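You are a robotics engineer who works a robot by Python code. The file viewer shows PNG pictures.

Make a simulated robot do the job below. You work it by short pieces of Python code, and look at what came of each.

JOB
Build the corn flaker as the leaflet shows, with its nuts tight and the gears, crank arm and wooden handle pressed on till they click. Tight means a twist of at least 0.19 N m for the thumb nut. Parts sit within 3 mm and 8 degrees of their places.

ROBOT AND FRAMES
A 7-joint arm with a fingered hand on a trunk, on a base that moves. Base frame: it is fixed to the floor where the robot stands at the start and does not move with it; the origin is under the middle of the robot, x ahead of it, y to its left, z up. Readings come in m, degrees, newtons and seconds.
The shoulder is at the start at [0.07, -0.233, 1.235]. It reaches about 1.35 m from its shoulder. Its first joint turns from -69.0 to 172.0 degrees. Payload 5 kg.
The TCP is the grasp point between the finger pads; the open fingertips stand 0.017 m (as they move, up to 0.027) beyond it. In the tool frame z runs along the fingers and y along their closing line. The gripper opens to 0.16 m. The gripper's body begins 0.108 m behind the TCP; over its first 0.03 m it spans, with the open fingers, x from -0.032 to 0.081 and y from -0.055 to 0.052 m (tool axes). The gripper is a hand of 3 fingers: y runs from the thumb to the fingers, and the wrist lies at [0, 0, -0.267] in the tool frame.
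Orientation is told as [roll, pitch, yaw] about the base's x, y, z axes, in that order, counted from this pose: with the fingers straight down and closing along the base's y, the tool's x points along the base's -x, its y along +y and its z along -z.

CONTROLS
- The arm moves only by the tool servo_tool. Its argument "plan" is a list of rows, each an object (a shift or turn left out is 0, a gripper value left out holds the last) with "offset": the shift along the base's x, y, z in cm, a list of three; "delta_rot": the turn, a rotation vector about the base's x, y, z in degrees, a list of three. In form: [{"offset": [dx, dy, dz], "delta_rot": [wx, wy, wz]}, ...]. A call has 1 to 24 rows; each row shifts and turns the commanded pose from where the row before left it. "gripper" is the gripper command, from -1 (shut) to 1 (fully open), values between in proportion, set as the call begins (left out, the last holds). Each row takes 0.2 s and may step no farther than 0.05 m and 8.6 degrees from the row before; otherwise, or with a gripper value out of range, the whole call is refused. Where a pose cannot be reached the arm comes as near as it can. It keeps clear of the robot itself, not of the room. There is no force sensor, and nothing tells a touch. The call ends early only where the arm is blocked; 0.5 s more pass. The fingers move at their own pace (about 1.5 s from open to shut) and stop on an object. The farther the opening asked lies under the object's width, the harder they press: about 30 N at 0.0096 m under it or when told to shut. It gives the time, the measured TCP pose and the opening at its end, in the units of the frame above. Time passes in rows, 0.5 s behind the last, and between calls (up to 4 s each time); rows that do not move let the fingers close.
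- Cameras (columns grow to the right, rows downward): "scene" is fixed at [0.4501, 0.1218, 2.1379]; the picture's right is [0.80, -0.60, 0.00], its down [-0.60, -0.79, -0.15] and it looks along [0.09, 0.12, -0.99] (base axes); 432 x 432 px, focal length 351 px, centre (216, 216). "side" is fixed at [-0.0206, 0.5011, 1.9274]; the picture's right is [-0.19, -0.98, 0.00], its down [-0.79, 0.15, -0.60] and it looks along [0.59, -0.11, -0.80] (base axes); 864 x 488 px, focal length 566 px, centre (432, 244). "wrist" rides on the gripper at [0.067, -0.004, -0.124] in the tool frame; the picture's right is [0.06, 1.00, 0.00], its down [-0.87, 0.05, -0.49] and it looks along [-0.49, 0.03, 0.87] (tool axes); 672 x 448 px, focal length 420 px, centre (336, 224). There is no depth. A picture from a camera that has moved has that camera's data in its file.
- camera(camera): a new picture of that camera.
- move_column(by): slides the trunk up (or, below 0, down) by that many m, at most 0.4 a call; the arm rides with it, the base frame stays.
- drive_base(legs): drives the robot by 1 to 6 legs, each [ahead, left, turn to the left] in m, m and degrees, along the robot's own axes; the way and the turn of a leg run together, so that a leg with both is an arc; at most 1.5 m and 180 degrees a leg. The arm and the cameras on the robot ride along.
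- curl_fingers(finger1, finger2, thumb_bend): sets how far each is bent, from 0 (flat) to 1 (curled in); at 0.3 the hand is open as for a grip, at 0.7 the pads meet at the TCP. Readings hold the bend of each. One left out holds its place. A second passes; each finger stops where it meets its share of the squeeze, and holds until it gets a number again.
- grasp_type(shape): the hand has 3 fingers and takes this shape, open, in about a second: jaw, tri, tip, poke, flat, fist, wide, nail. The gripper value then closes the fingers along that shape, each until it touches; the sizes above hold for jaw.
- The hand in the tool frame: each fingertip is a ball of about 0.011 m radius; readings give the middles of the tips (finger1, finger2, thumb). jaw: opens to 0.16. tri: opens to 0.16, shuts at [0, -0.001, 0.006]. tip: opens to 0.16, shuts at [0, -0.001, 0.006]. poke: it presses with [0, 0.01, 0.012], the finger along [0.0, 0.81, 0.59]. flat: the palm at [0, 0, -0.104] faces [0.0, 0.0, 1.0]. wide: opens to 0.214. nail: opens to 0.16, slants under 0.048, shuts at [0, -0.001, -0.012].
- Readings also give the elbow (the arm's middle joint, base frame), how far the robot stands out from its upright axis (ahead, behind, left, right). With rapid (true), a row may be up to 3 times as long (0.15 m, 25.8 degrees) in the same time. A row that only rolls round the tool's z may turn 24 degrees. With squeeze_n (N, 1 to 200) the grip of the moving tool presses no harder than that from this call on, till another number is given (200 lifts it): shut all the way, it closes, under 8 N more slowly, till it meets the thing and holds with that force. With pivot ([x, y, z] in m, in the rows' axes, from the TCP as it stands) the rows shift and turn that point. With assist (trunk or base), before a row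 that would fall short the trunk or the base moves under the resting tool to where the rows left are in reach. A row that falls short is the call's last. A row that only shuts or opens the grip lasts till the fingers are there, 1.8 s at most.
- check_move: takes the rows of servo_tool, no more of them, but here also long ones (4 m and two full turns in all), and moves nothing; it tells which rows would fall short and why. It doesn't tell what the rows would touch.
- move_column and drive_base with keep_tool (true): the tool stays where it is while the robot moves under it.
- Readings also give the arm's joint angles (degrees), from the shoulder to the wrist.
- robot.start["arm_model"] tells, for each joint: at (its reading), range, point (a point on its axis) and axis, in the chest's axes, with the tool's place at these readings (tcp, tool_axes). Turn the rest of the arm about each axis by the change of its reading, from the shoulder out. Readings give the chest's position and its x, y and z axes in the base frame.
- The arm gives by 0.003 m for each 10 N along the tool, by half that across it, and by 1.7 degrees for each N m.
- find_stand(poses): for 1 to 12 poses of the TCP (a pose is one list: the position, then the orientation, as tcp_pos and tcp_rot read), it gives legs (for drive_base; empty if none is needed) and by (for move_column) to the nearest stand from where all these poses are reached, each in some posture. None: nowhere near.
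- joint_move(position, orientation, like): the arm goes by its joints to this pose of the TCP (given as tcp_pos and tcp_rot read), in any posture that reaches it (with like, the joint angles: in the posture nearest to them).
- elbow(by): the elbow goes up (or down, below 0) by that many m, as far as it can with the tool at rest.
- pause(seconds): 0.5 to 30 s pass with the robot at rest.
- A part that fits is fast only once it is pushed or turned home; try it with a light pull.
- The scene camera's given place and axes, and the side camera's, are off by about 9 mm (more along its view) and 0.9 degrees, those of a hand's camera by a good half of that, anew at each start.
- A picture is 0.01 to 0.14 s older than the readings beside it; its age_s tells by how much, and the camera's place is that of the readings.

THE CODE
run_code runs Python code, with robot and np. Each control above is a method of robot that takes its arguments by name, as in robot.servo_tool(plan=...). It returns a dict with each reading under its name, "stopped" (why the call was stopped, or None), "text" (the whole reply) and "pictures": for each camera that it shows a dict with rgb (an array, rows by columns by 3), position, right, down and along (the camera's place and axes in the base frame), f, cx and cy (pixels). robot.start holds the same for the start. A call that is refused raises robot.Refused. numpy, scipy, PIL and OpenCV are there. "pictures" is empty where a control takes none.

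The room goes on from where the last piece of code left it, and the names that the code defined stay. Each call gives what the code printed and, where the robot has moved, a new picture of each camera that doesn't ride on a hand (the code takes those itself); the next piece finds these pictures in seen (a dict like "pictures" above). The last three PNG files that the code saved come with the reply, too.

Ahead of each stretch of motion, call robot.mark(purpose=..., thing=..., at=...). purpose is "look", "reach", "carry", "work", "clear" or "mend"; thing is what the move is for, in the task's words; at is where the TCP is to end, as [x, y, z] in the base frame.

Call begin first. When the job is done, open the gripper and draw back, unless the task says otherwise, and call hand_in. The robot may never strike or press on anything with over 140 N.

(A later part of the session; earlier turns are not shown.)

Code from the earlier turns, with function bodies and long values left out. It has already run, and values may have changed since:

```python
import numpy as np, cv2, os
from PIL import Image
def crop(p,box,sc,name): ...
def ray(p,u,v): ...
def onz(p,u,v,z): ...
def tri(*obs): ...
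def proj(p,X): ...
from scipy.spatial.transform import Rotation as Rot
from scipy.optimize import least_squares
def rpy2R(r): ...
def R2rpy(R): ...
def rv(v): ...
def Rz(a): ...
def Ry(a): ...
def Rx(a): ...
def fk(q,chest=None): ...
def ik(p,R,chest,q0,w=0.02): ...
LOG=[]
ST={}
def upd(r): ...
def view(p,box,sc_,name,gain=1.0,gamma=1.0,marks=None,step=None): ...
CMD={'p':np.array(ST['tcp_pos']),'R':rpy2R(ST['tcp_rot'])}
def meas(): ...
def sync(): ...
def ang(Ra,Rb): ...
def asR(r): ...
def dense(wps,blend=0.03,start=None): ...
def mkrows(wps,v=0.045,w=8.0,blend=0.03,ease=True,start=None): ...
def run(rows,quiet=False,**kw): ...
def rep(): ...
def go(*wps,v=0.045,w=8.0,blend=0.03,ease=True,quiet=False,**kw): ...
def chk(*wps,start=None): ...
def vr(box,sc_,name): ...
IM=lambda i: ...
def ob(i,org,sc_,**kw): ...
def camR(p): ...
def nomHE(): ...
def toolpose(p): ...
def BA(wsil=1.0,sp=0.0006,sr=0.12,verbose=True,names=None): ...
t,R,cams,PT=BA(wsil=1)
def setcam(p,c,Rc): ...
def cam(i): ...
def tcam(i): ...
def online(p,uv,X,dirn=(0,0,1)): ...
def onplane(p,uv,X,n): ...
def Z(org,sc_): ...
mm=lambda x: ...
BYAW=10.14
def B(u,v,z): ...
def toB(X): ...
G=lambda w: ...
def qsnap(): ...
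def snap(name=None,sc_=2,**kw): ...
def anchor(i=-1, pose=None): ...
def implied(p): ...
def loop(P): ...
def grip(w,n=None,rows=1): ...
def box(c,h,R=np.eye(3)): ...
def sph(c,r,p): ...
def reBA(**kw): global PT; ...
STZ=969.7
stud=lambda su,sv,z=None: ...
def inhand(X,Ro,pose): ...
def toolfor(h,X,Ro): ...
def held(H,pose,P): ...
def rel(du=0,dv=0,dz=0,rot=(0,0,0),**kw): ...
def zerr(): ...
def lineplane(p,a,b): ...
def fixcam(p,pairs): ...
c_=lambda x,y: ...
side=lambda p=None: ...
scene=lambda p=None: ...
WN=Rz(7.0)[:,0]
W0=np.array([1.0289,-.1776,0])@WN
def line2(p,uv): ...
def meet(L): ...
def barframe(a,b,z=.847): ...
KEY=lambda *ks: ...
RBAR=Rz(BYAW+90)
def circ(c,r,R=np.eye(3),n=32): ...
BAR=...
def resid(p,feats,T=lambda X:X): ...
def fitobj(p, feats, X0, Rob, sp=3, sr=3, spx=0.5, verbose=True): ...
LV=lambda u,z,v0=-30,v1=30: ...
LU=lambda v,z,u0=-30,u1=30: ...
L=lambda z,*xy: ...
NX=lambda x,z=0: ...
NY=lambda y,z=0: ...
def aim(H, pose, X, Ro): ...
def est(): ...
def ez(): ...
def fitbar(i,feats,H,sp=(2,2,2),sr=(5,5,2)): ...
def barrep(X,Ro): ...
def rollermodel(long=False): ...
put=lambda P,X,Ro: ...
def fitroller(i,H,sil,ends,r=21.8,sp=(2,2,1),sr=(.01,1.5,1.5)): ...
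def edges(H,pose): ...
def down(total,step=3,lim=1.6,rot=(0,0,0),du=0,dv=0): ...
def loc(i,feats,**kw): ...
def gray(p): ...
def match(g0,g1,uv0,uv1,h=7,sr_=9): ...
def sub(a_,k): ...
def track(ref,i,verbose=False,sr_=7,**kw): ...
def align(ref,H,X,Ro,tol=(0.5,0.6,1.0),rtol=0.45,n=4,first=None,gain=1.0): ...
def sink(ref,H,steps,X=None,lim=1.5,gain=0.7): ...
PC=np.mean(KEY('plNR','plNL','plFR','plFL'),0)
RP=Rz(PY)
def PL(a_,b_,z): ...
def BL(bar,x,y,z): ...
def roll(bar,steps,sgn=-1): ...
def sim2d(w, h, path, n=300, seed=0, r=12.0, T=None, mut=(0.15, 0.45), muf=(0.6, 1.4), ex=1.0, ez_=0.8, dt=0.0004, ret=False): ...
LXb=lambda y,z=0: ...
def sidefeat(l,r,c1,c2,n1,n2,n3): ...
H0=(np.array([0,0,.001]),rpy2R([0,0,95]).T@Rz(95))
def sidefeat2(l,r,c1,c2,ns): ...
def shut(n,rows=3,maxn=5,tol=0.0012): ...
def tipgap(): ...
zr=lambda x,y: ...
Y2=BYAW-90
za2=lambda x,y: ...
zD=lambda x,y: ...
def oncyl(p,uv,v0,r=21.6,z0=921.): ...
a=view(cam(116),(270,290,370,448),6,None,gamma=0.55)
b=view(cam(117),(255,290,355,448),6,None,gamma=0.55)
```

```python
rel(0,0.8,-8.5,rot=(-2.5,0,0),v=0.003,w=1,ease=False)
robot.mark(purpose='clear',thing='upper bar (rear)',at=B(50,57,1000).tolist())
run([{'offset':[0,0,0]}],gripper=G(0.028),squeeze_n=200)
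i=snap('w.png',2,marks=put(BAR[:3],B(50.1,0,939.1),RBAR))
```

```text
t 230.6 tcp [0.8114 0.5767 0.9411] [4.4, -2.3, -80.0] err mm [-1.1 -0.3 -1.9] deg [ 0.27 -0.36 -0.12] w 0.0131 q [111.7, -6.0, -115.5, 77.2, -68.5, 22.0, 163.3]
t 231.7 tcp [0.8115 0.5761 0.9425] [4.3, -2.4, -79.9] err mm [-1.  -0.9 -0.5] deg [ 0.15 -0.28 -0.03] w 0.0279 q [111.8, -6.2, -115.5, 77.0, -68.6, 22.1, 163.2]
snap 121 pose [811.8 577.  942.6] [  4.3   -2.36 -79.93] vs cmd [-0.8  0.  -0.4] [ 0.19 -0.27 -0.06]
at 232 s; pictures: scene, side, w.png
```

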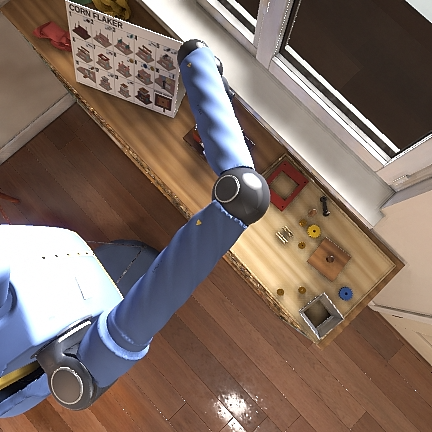

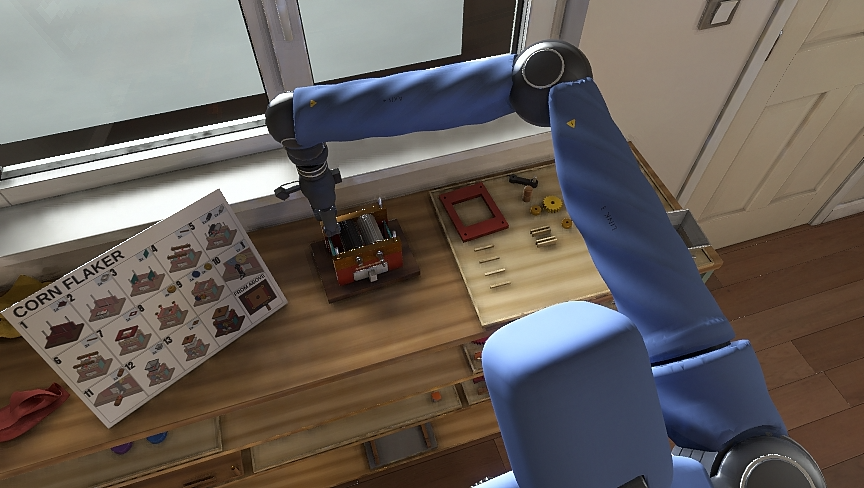

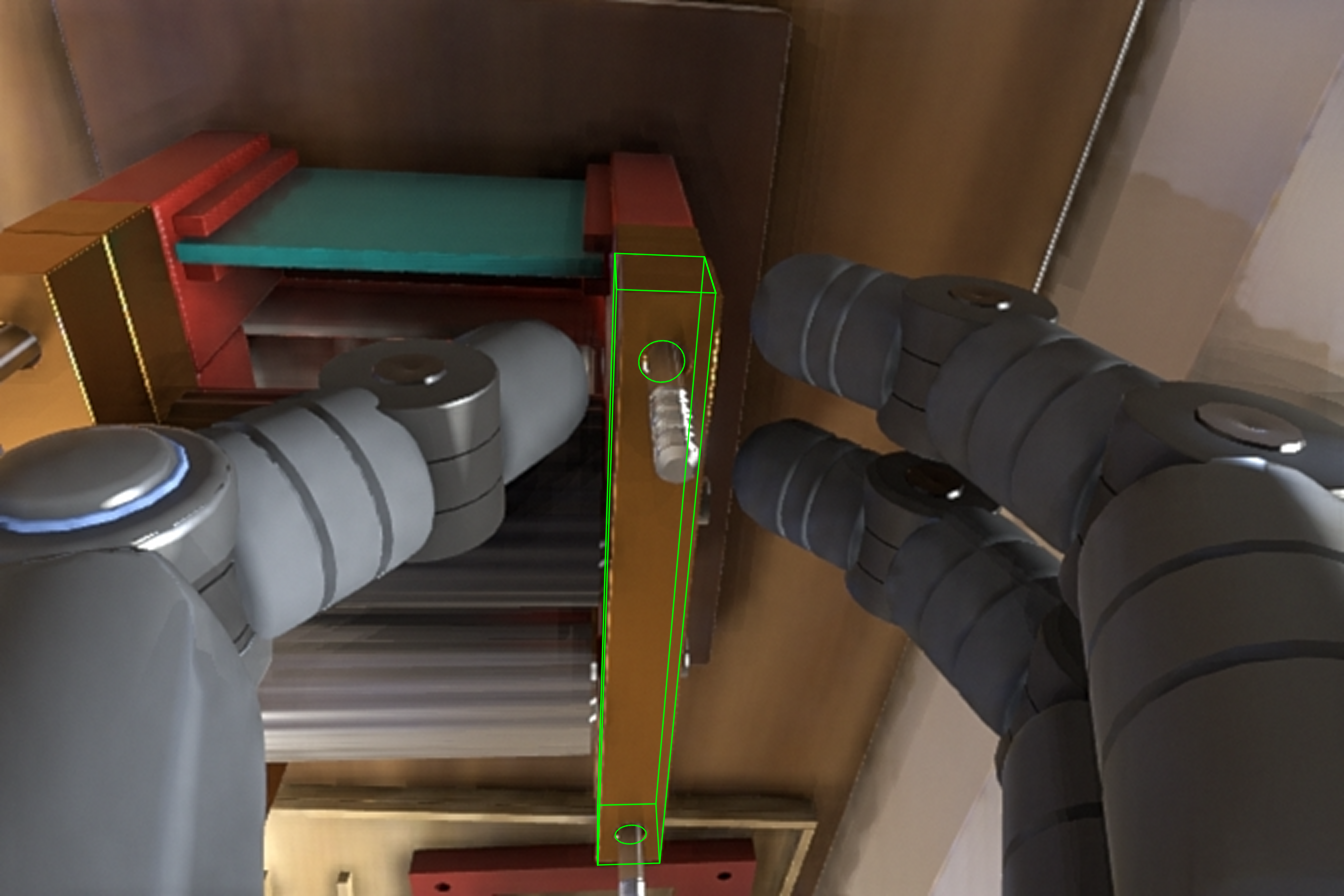

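```python
p=cam(107);z6=Z((200,280),6)
hs={'NL':(231,469),'FL':(1042,499),'NR':(271,861),'FR':(989,886)}
for z in(.838,.840,.842):
    P={k:onz(p,*z6(*v),z) for k,v in hs.items()}
    print(z,{k:mm(v)[:2].tolist() for k,v in P.items()},[round(np.linalg.norm(P[a]-P[b])*1000,1) for a,b in(('NL','FL'),('NR','FR'),('NL','NR'),('FL','FR'))])
z=.840
for nm,t,b in(('c1',(139,415),(158,365)),('c2',(1138,456),(1127,399)),('win1',(392,837),(402,782)),('win2',(872,855),(868,800))):
    T=onz(p,*z6(*t),z);Bm=online(p,z6(*b),T,np.array([0,0,1.]))[0];print(nm,mm(T),mm(Bm),mm(RP.T@(T-PC)))
for t in((197,893),(1062,921),(373,513),(899,528)): print(mm(RP.T@(onz(p,*z6(*t),z)-PC)))
print([ (k,round(float(v@WN-W0)*1000)) for k,v in (('PC',PC),('FL',PL(78,61,840)))])
print(PT)
```

```text
0.838 {'NL': [792.0, 258.9], 'FL': [919.3, 283.5], 'NR': [811.5, 159.4], 'FR': [938.7, 183.7]} [np.float64(129.6), np.float64(129.5), np.float64(101.3), np.float64(101.6)]
0.84 {'NL': [792.1, 261.2], 'FL': [918.5, 285.6], 'NR': [811.5, 162.5], 'FR': [937.8, 186.6]} [np.float64(128.7), np.float64(128.6), np.float64(100.6), np.float64(100.9)]
0.842 {'NL': [792.2, 263.6], 'FL': [917.7, 287.8], 'NR': [811.5, 165.6], 'FR': [936.9, 189.5]} [np.float64(127.8), np.float64(127.6), np.float64(99.9), np.float64(100.2)]
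c1 [776.7 269.8 840. ] [776.7 269.8 829.4] [-76.7  60.1 840. ]
c2 [930.4 298.7 840. ] [930.4 298.7 828.2] [ 79.6  59.  840. ]
win1 [831.4 174.6 840. ] [831.4 174.6 829.1] [-41.3 -43.9 840. ]
win2 [915.2 190.2 840. ] [915.2 190.2 829.1] [ 43.9 -44.6 840. ]
[-77.1 -62.  840. ]
[ 79.5 -62.2 840. ]
[-41.3  39.7 840. ]
[ 43.1  40.5 840. ]
[('PC', -115), ('FL', -41)]
{'blue': array([ 0.7966, -0.2195,  0.8433]), 'barR_n': array([ 0.8512, -0.2006,  0.8466]), 'barR_f': array([ 0.9785, -0.2108,  0.8469]), 'barB_l': array([0.9314, 0.0044, 0.847 ]), 'barM_n': array([0.8195, 0.1274, 0.847 ]), 'barM_f': array([0.9475, 0.1398, 0.8474]), 'yellow': array([0.8471, 0.0236, 0.8428]), 'nutA': array([ 0.6791, -0.1165,  0.8442]), 'nutB': array([0.7786, 0.0091, 0.8435]), 'nutC': array([0.8335, 0.0715, 0.8446]), 'plNR': array([0.8101, 0.1645, 0.8419]), 'plFR': array([0.9355, 0.1887, 0.8422]), 'crH': array([0.9522, 0.0966, 0.8434]), 'lid1': array([ 0.7571, -0.047 ,  0.8394]), 'lid2': array([ 0.7837, -0.1569,  0.8417]), 'lid4': array([ 0.8684, -0.0188,  0.8405]), 'dr_bx': array([ 0.7206, -0.0475,  0.8615]), 'dr_kx': array([0.717 , 0.0517, 0.8618]), 'dr_kn': array([0.6385, 0.049 , 0.8601]), 'p1r': array([0.7406, 0.0349, 0.8893]), 'p1l': array([0.7323, 0.116 , 0.8893]), 'p2r': array([0.7742, 0.0384, 0.8898]), 'p2l': array([0.7659, 0.1194, 0.8898]), 'plNL': array([0.7918, 0.2624, 0.8414]), 'plFL': array([0.9169, 0.2867, 0.8415]), 'fwFR': array([0.7285, 0.4264, 0.9026]), 'fwFL': array([0.7026, 0.5759, 0.9021]), 'fwBR': array([0.7439, 0.4288, 0.9024]), 'fwBL': array([0.7172, 0.5788, 0.9029]), 'smRF': array([0.7226, 0.4605, 0.9025]), 'smRB': array([0.7375, 0.4631, 0.9026]), 'smLF': array([0.7086, 0.5412, 0.9022]), 'smLB': array([0.7234, 0.5445, 0.9033]), 'bwFR': array([0.8275, 0.4435, 0.9019]), 'bwFL':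 array([0.8009, 0.5929, 0.9026]), 'bwBL': array([0.8153, 0.5959, 0.904 ]), 'stFR': array([0.7341, 0.4386, 0.9693]), 'stFL': array([0.7115, 0.5652, 0.9695]), 'stBR': array([0.8323, 0.4562, 0.9704]), 'stBL': array([0.8108, 0.5831, 0.9699]), 'bdFR': array([0.7086, 0.3892, 0.8407]), 'bdBL': array([0.8367, 0.6343, 0.8391]), 'barF_r': array([0.5985, 0.0646, 0.8464]), 'nutD': array([ 0.6121, -0.0742,  0.8445]), 'hTop': array([0.8818, 0.0803, 0.8701]), 'crPin': array([0.9258, 0.0481, 0.8619]), 'crBoss': array([0.9262, 0.0476, 0.841 ]), 'plC1': array([0.7982, 0.1521, 0.842 ]), 'plC2': array([0.9517, 0.1816, 0.842 ]), 'plC3': array([0.9286, 0.3008, 0.842 ]), 'plI1': array([0.8301, 0.1787, 0.842 ]), 'plI2': array([0.8142, 0.2588, 0.842 ]), 'plI3': array([0.8979, 0.2751, 0.8408]), 'plI4': array([0.913 , 0.1932, 0.842 ]), 'barB_r': array([ 0.9409, -0.1238,  0.8472]), 'lid3': array([ 0.896 , -0.1311,  0.8396]), 'barF_l': array([0.5854, 0.1918, 0.8468])}
at 232 s; pictures: none, as the robot has not moved
```

```python
p=cam(107)
for uv in((300,262),(640,300),(900,327),(1280,368)): print('rim inner top',mm(RP.T@(onz(p,*z6(*uv),.834)-PC)))
PC0=PL(1.2,-1.0,840)
anchor(121)
tgt=PC0.copy();tgt[2]=.885
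robot.mark(purpose='reach',thing='top plate',at=(tgt*[1,1,0]+[0,0,.847]).tolist())
go((B(48,57,1000),Y2),v=0.035,ease=False,quiet=True)
go((B(40,-20,1015),-68),(np.array([.835,.30,.985]),0),(tgt+[0,0,.03],11),(tgt,11),blend=0.03,gripper=G(0.138))
print(mm(ST['fingertips']).tolist())
PLT=[np.array([[-78.2,-60.7,0],[78.2,-60.7,0],[78.2,60.7,0],[-78.2,60.7,0],[-78.2,-60.7,0]])/1000,np.array([[-42.3,-42.3,0],[42.3,-42.3,0],[42.3,42.3,0],[-42.3,42.3,0],[-42.3,-42.3,0]])/1000]+[circ([a_*.0644,b_*.0501,0],.0038) for a_ in(-1,1) for b_ in(-1,1)]
i=snap('w.png',2,marks=put(PLT,PC0,RP))
```

```text
rim inner top [-51.3  87.9 834. ]
rim inner top [  0.6  82.6 834. ]
rim inner top [ 40.9  78.9 834. ]
rim inner top [100.9  73.1 834. ]
t 236.0 tcp [0.8646 0.2232 0.8846] [-0.3, -0.1, 11.0] err mm [-0.3 -1.6 -0.4] deg [-0.28 -0.16 -0.  ] w 0.1385 q [111.7, 21.3, -126.2, 88.0, -63.0, 20.5, 54.4]
[[14.9, 79.0, 7.2], [-15.4, 79.9, 6.2], [0.0, -80.7, 4.3]]
snap 122 pose [864.8 223.8 884.1] [-0.36 -0.05 10.98] vs cmd [-0.1 -1.  -0.9] [-0.34 -0.11 -0.02]
at 236 s; pictures: scene, side, w.png
```

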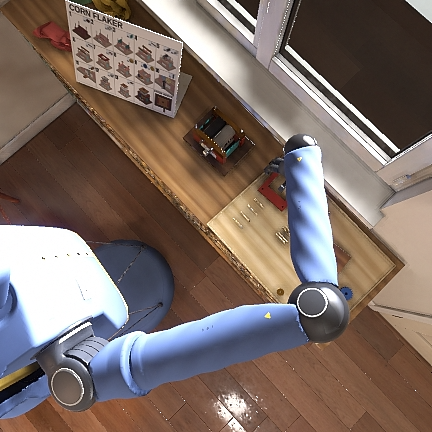

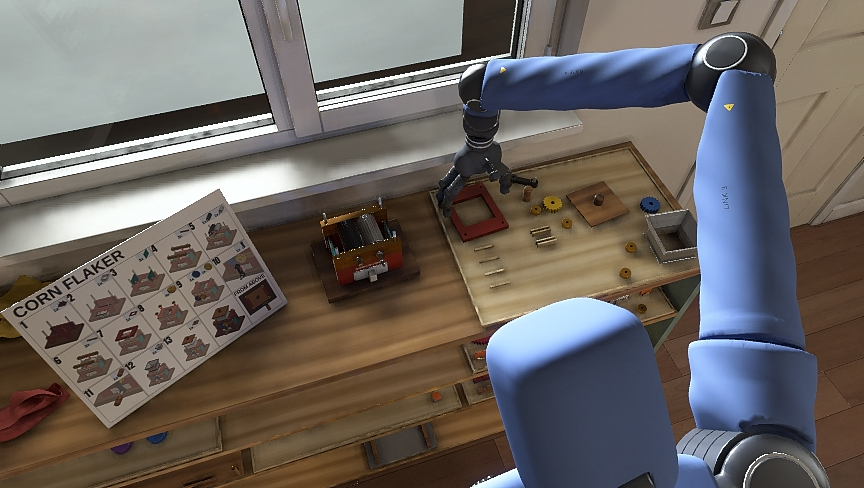

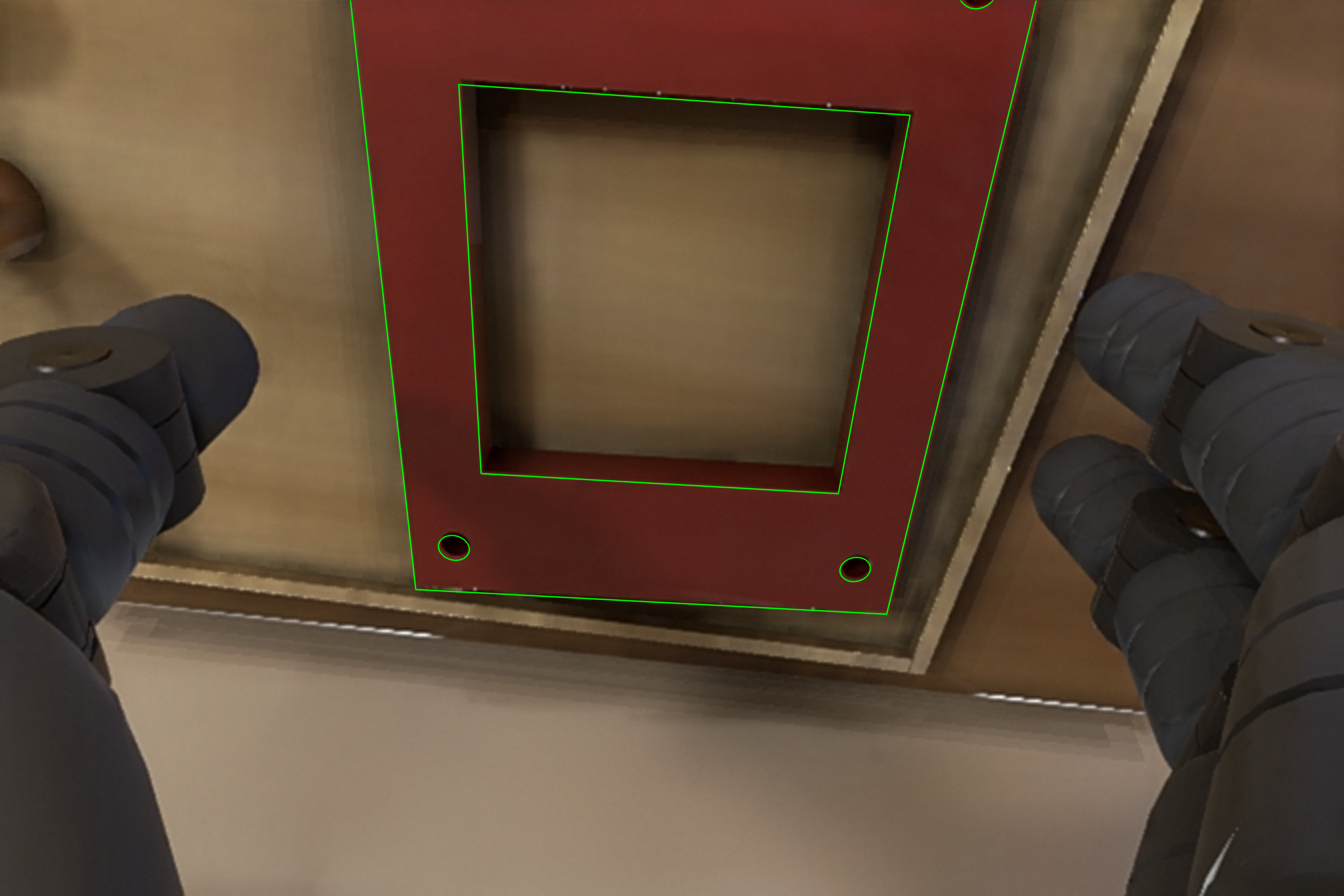

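```python
anchor(122)
PLp=lambda a_,b_,z:(PC0*[1,1,0])+RP@np.array([a_,b_,z])/1000
go((PLp(-0.5,-1.2,862),11.05),v=0.015,gripper=G(0.128))
print(mm(ST['fingertips']).tolist())
go((PLp(-0.5,-1.2,846),11.05),v=0.008)
i=snap('w0.png',2,marks=put(PLT,PC0,RP))
```

```text
t 236.8 tcp [0.865  0.2232 0.8616] [0.2, 0.0, 11.5] err mm [ 0.3 -0.3 -0.4] deg [0.2  0.04 0.45] w 0.1284 q [109.9, 21.4, -126.3, 87.5, -61.9, 19.5, 53.8]
[[15.0, 72.2, 6.8], [-15.3, 72.1, 7.1], [-0.2, -72.8, 5.7]]
t 237.8 tcp [0.8654 0.2235 0.8454] [0.2, 0.1, 11.4] err mm [ 0.7 -0.  -0.6] deg [0.18 0.14 0.35] w 0.1266 q [108.7, 21.4, -126.3, 87.3, -61.4, 18.5, 53.8]
snap 123 pose [865.  223.6 845.7] [ 0.17  0.05 11.35] vs cmd [ 0.3  0.1 -0.3] [0.16 0.08 0.3 ]
at 238 s; pictures: scene, side, w0.png
```

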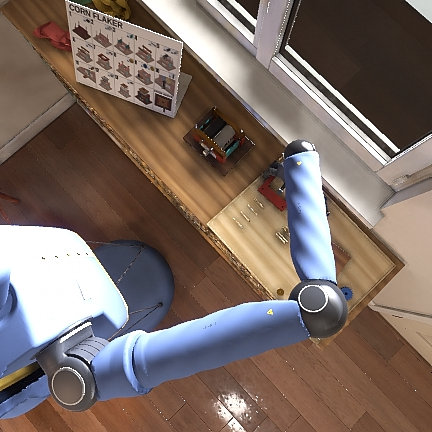

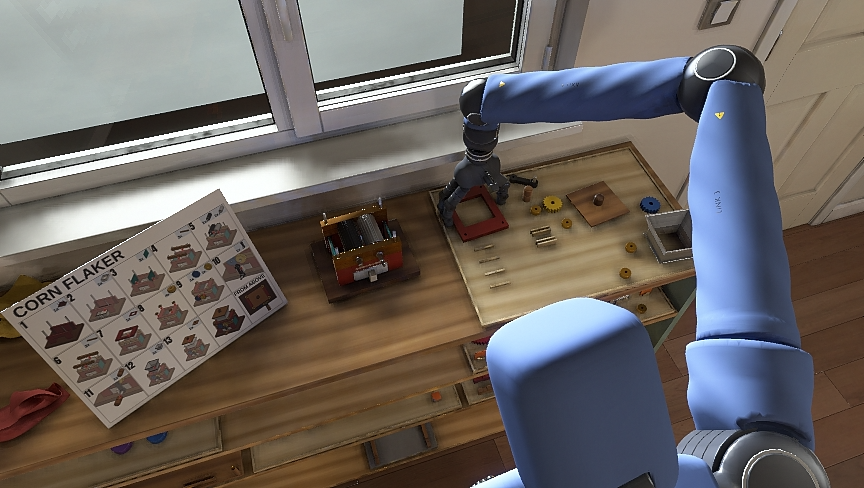

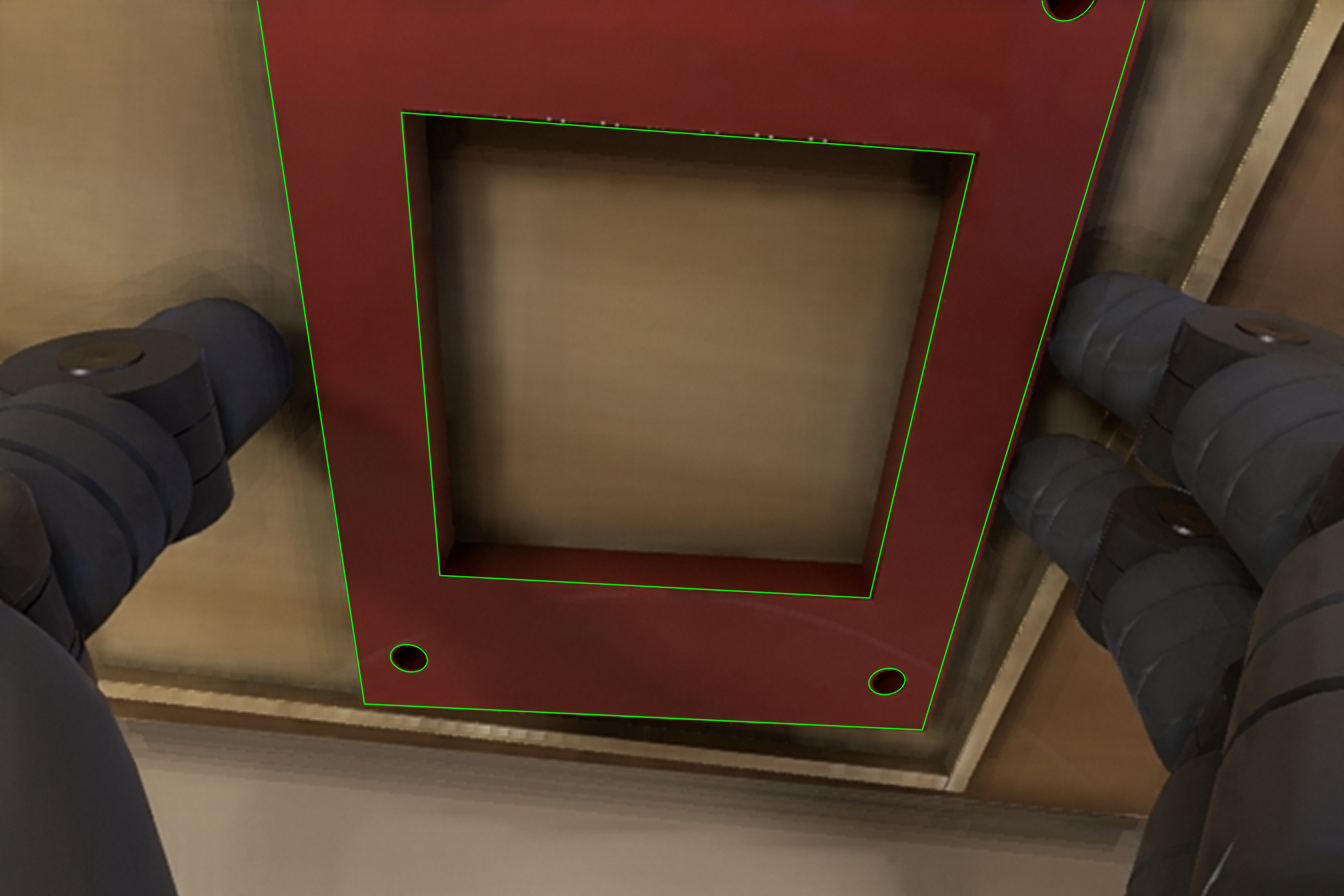

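```python
rel(0,0,-2.5,ease=False)
run([{'offset':[0,0,0]}]*3,gripper=-1,squeeze_n=28);print(mm(ST['fingertips']).tolist())
i=snap('w0.png',2,marks=put(PLT,PC0,RP))
robot.mark(purpose='carry',thing='top plate',at=B(0,0,956).tolist())
rel(0,0,9,v=0.005,ease=False);print(mm(ST['fingertips']).tolist())
i=snap('w.png',2,marks=put(PLT,PC0,RP))
```

```text
t 238.4 tcp [0.8651 0.2237 0.845 ] [0.4, -0.2, 11.4] err mm [0.4 0.2 1.5] deg [ 0.43 -0.12  0.35] w 0.1267 q [109.1, 21.3, -127.0, 87.4, -60.6, 18.9, 54.2]
t 239.5 tcp [0.8643 0.2262 0.8463] [0.2, 0.0, 11.3] err mm [-0.4  2.7  2.8] deg [0.2  0.04 0.25] w 0.1183 q [109.1, 21.2, -127.0, 87.4, -60.6, 18.9, 54.2]
[[15.0, 69.3, 5.8], [-15.1, 69.1, 6.0], [0.3, -70.4, 5.1]]
snap 124 pose [864.4 225.2 846.2] [ 0.31 -0.01 11.29] vs cmd [-0.3  1.7  2.7] [0.31 0.05 0.24]
t 240.5 tcp [0.8638 0.2248 0.8519] [0.1, 0.1, 11.3] err mm [-0.9  1.3 -0.6] deg [0.08 0.12 0.25] w 0.1138 q [109.6, 21.3, -126.8, 87.7, -61.2, 19.1, 54.2]
[[15.4, 68.4, 5.8], [-15.2, 68.2, 6.1], [0.3, -70.4, 5.1]]
snap 125 pose [863.5 223.3 851.8] [ 0.09  0.11 11.33] vs cmd [-1.2 -0.3 -0.7] [0.07 0.12 0.28]
at 241 s; pictures: scene, side, w0.png, w.png
```

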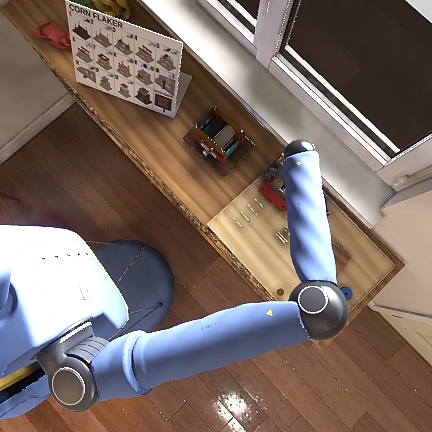

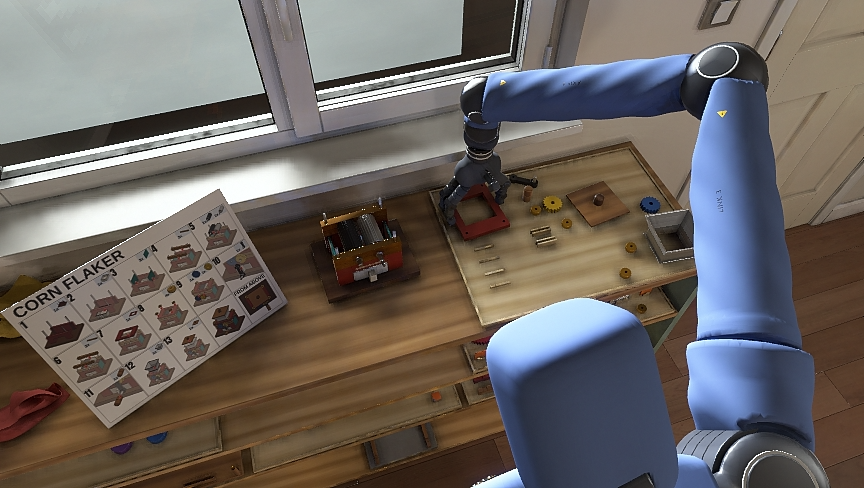

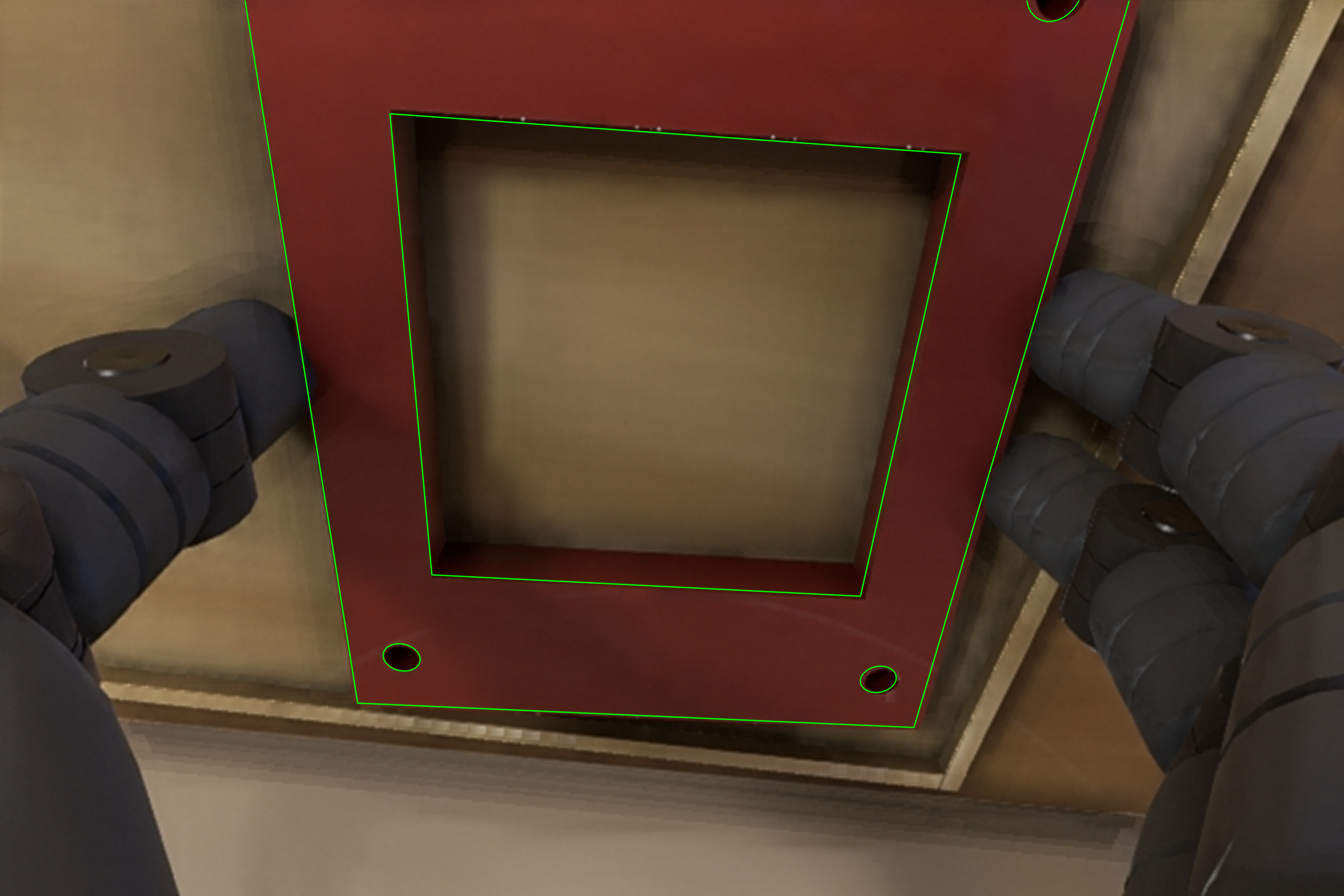

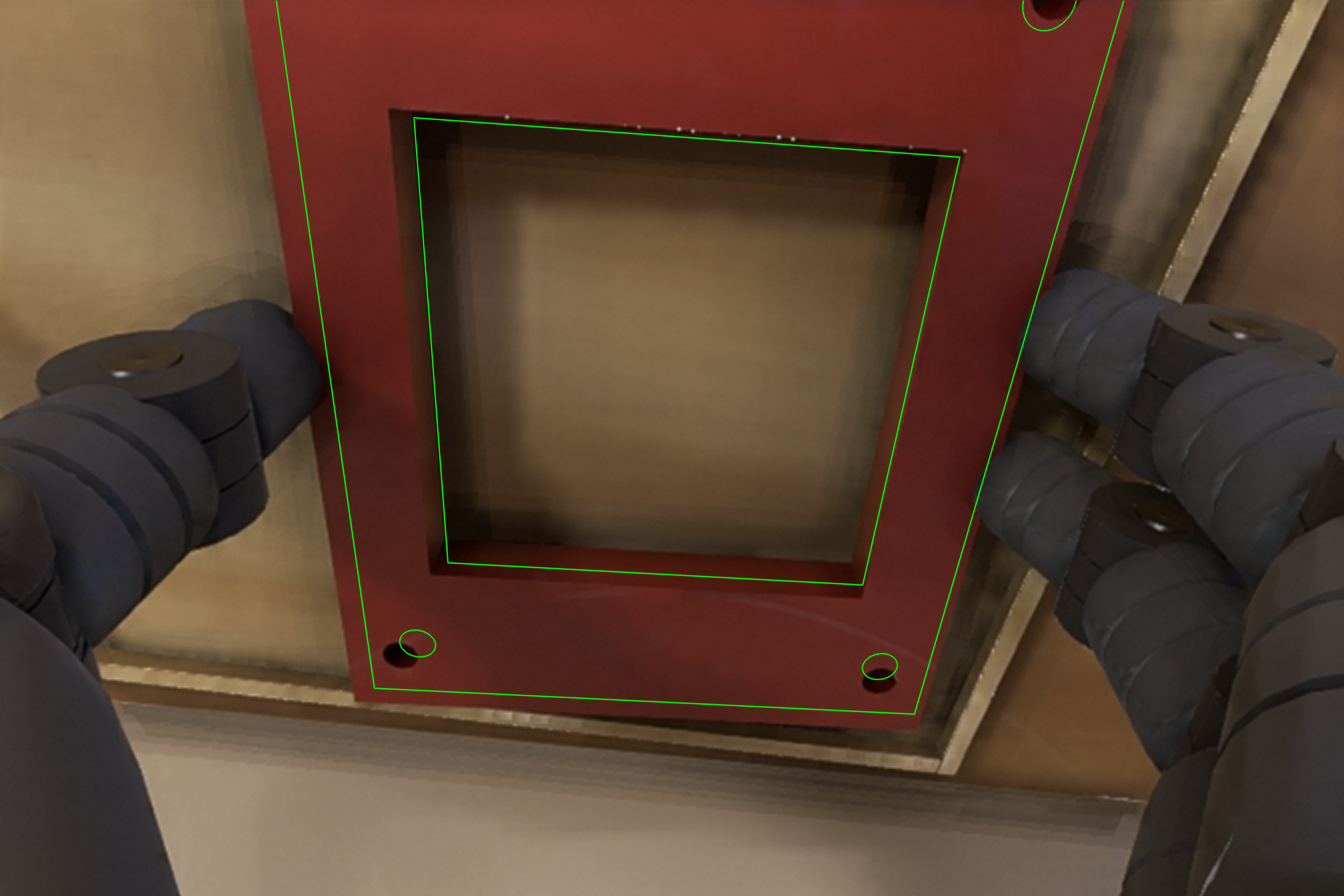

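```python
i=snap('w.png',2)
g0,g1=gray(cam(125)),gray(cam(i))
for w_ in((195,55),(483,75),(215,287),(431,299),(200,327),(439,340),(150,180),(520,160)):
    M=match(g0,g1,np.array(w_,float),np.array(w_,float),sr_=5);y,x=np.unravel_index(M.argmax(),M.shape);print(w_,np.round(np.array([sub(M[y],x),sub(M[:,x],y)])-5,2))
a=view(cam(i),(170,265,270,365),6,None,gamma=0.55);b=view(cam(i),(390,275,490,375),6,None,gamma=0.55)
c=view(cam(i),(115,0,215,100),6,None,gamma=0.55);d=view(cam(i),(470,0,570,100),6,None,gamma=0.55)
Image.fromarray(np.vstack([np.hstack([c,d]),np.hstack([a,b])])).save('a.png')
```

```text
snap 126 pose [863.5 223.3 851.8] [ 0.09  0.11 11.33] vs cmd [-1.2 -0.3 -0.7] [0.07 0.12 0.28]
(195, 55) [0.02 0.01]
(483, 75) [-0.06  0.03]
(215, 287) [ 0.04 -0.03]
(431, 299) [-0.   -0.04]
(200, 327) [ 0.04 -0.05]
(439, 340) [-0.03 -0.02]
(150, 180) [ 0.   -0.11]
(520, 160) [ 0.   -0.04]
at 241 s; pictures: w.png, a.png
```

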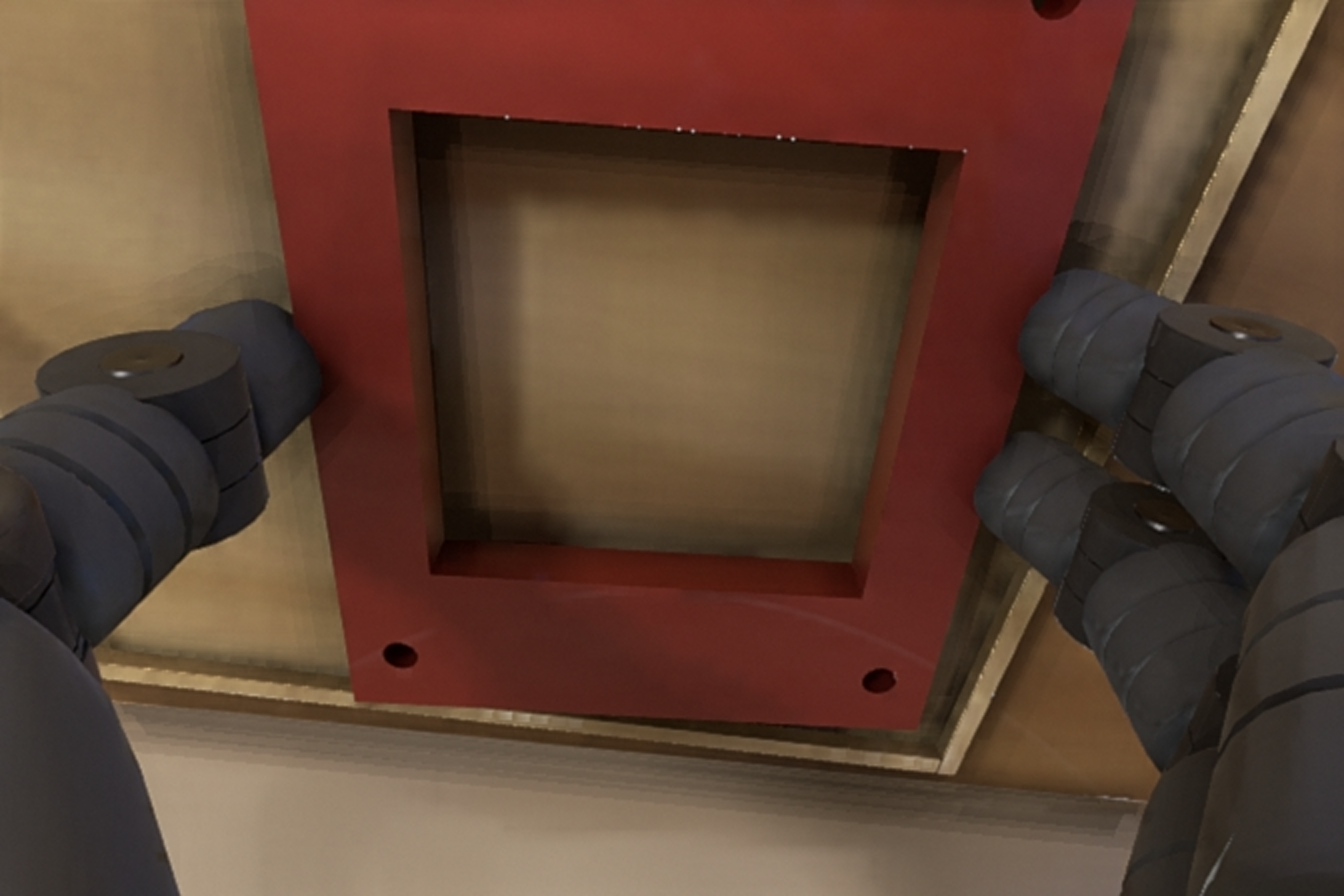

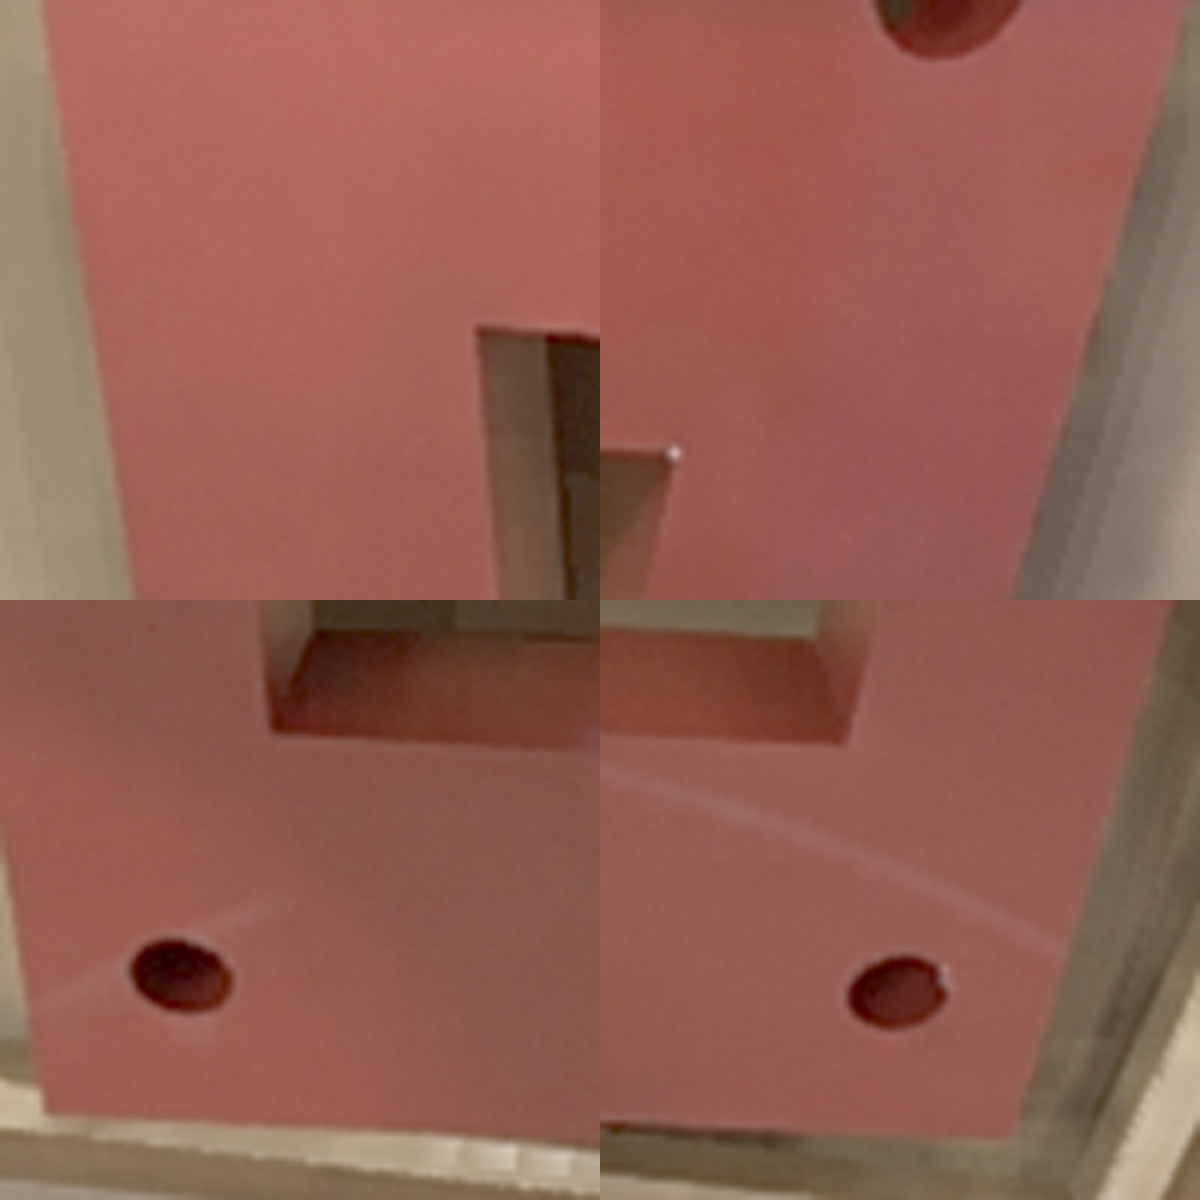

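```python
zc=Z((115,0),6);zd=lambda x,y:Z((470,0),6)(x-600,y);ze=lambda x,y:Z((170,265),6)(x,y-600);zf=lambda x,y:Z((390,275),6)(x-600,y-600)
def plfeat(wa,wb,la,lb,t):
    return [((-wa,-wb,0),zc(476,326)),((-wa,wb,0),zd(675,453)),((wa,-wb,0),ze(272,732)),((wa,wb,0),zf(848,745)),((wa,-wb,-t),ze(315,632)),((wa,wb,-t),zf(818,641)),
     ((64.4,-50.1,0),ze(181,976)),((64.4,50.1,0),zf(898,992)),((-60.8,50.1,0),zd(938,59)),((la,-lb,0),ze(45,1113)),((la,lb,0),zf(1015,1140)),
     (LXb(-lb),[zc(42,5),zc(134,595)]),(LXb(lb),[zd(1183,5),zd(1012,595)])]
ps=toolpose(LOG[126]);p=cam(126)
def e(x): return resid(p,plfeat(*x[6:]),lambda X:PC0+[0,0,.006]+RP@x[:3]/1000+RP@rv(x[3:6])@X/1000)
x=least_squares(e,[0,0,0,0,0,0,42.3,42.3,78.2,60.7,11]).x;print(x.round(2),e(x).round(1))
Xh=PC0+[0,0,.006]+RP@x[:3]/1000;Rh=RP@rv(x[3:6]);H=inhand(Xh,Rh,ps);print(mm(H[0]),Rot.from_matrix(H0[1].T@H[1]).as_rotvec(degrees=True))
PD=x[6:].copy();PTH=PD[4]
RPL=Rz(BYAW+90)
Xt=B(0,0,STZ+PTH+5)
pT,RT=toolfor(H,Xt,RPL);print(mm(pT),R2rpy(RT))
anchor(126)
wps=[(CMD['p']+[-.012,0,.035],CMD['R']),(np.array([.80,.24,.96]),30),(np.array([.775,.33,1.005]),70),(pT+[0,0,.018],RT),(pT,RT)]
chk(*wps)
```

```text
[-1.6  -1.72 -0.11  0.24  0.05 -0.03 42.56 42.54 78.1  61.16 11.27] [ 0.2  0.1  0.3  0.2 -0.   0.2 -0.1  0.1 -0.3 -0.1 -0.3  0.1  0.6  0.3 -0.   0.3 -0.8 -0.8  0.1 -0.  -0.6 -0.2 -0.1  0.3  0.8 -0.2]
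[-0.1 -0.5  5.9] [ 0.1455 -0.0572 -0.3172]
[771.5 510.8 991.9] [ -0.1453   0.0576 100.4572]
every row is in reach
fingertips at the last pose, as now bent (base frame): [[0.708, 0.485, 0.986], [0.703, 0.514, 0.986], [0.841, 0.524, 0.987]]
at 241 s; pictures: scene, side
```

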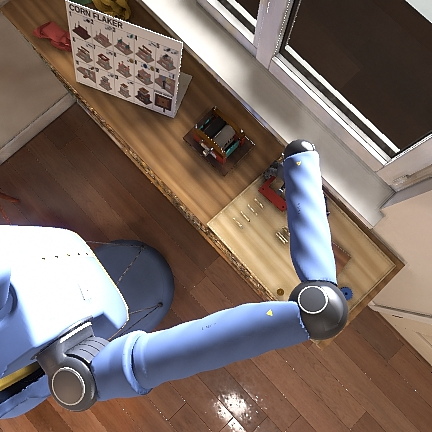

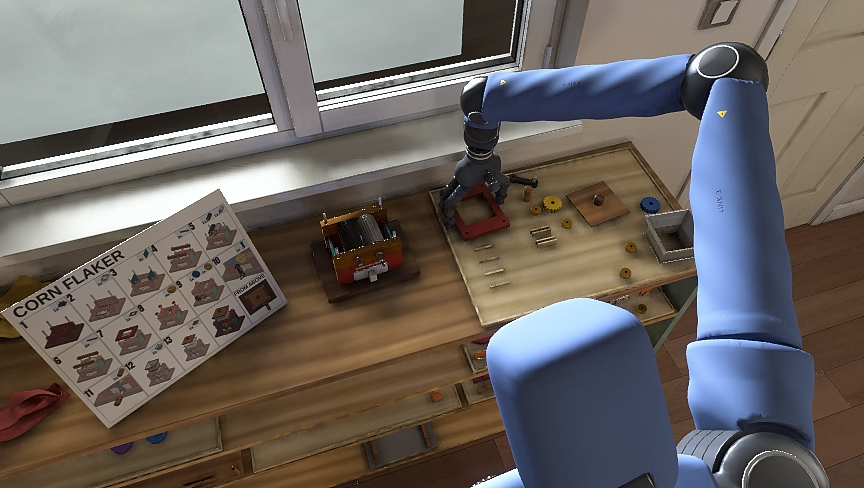

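```python
go(*wps,v=0.03,w=7,blend=0.03)
PLT=[np.array([[-78.1,-61.15,0],[78.1,-61.15,0],[78.1,61.15,0],[-78.1,61.15,0],[-78.1,-61.15,0]])/1000,np.array([[-1,-1,0],[1,-1,0],[1,1,0],[-1,1,0],[-1,-1,0]])*.04255]+[circ([a_*.0644,b_*.0501,0],.0036) for a_ in(-1,1) for b_ in(-1,1)]
i=qsnap()['i'];pt,Rt=toolpose(LOG[i])
M=[np.array(LV(s*42.25,939.1,-76,76)) for s in(-1,1)]+[stud(a_,b_) for a_ in(-1,1) for b_ in(-1,1)]
view(cam(i),(0,0,672,448),2,'w.png',marks=put(PLT,pt+Rt@H[0],Rt@H[1])+M,gamma=0.7);view(cam(i),(0,0,672,448),2,'w0.png',gamma=0.7);print(i)
```

```text
t 244.8 tcp [0.7731 0.5104 0.9917] [-0.3, -0.3, 100.4] err mm [ 1.6 -0.4 -0.2] deg [ 0.38 -0.09 -0.06] w 0.1134 q [122.8, -0.7, -124.3, 89.4, -55.2, 32.6, -9.8]
127
at 245 s; pictures: scene, side, w.png, w0.png
```

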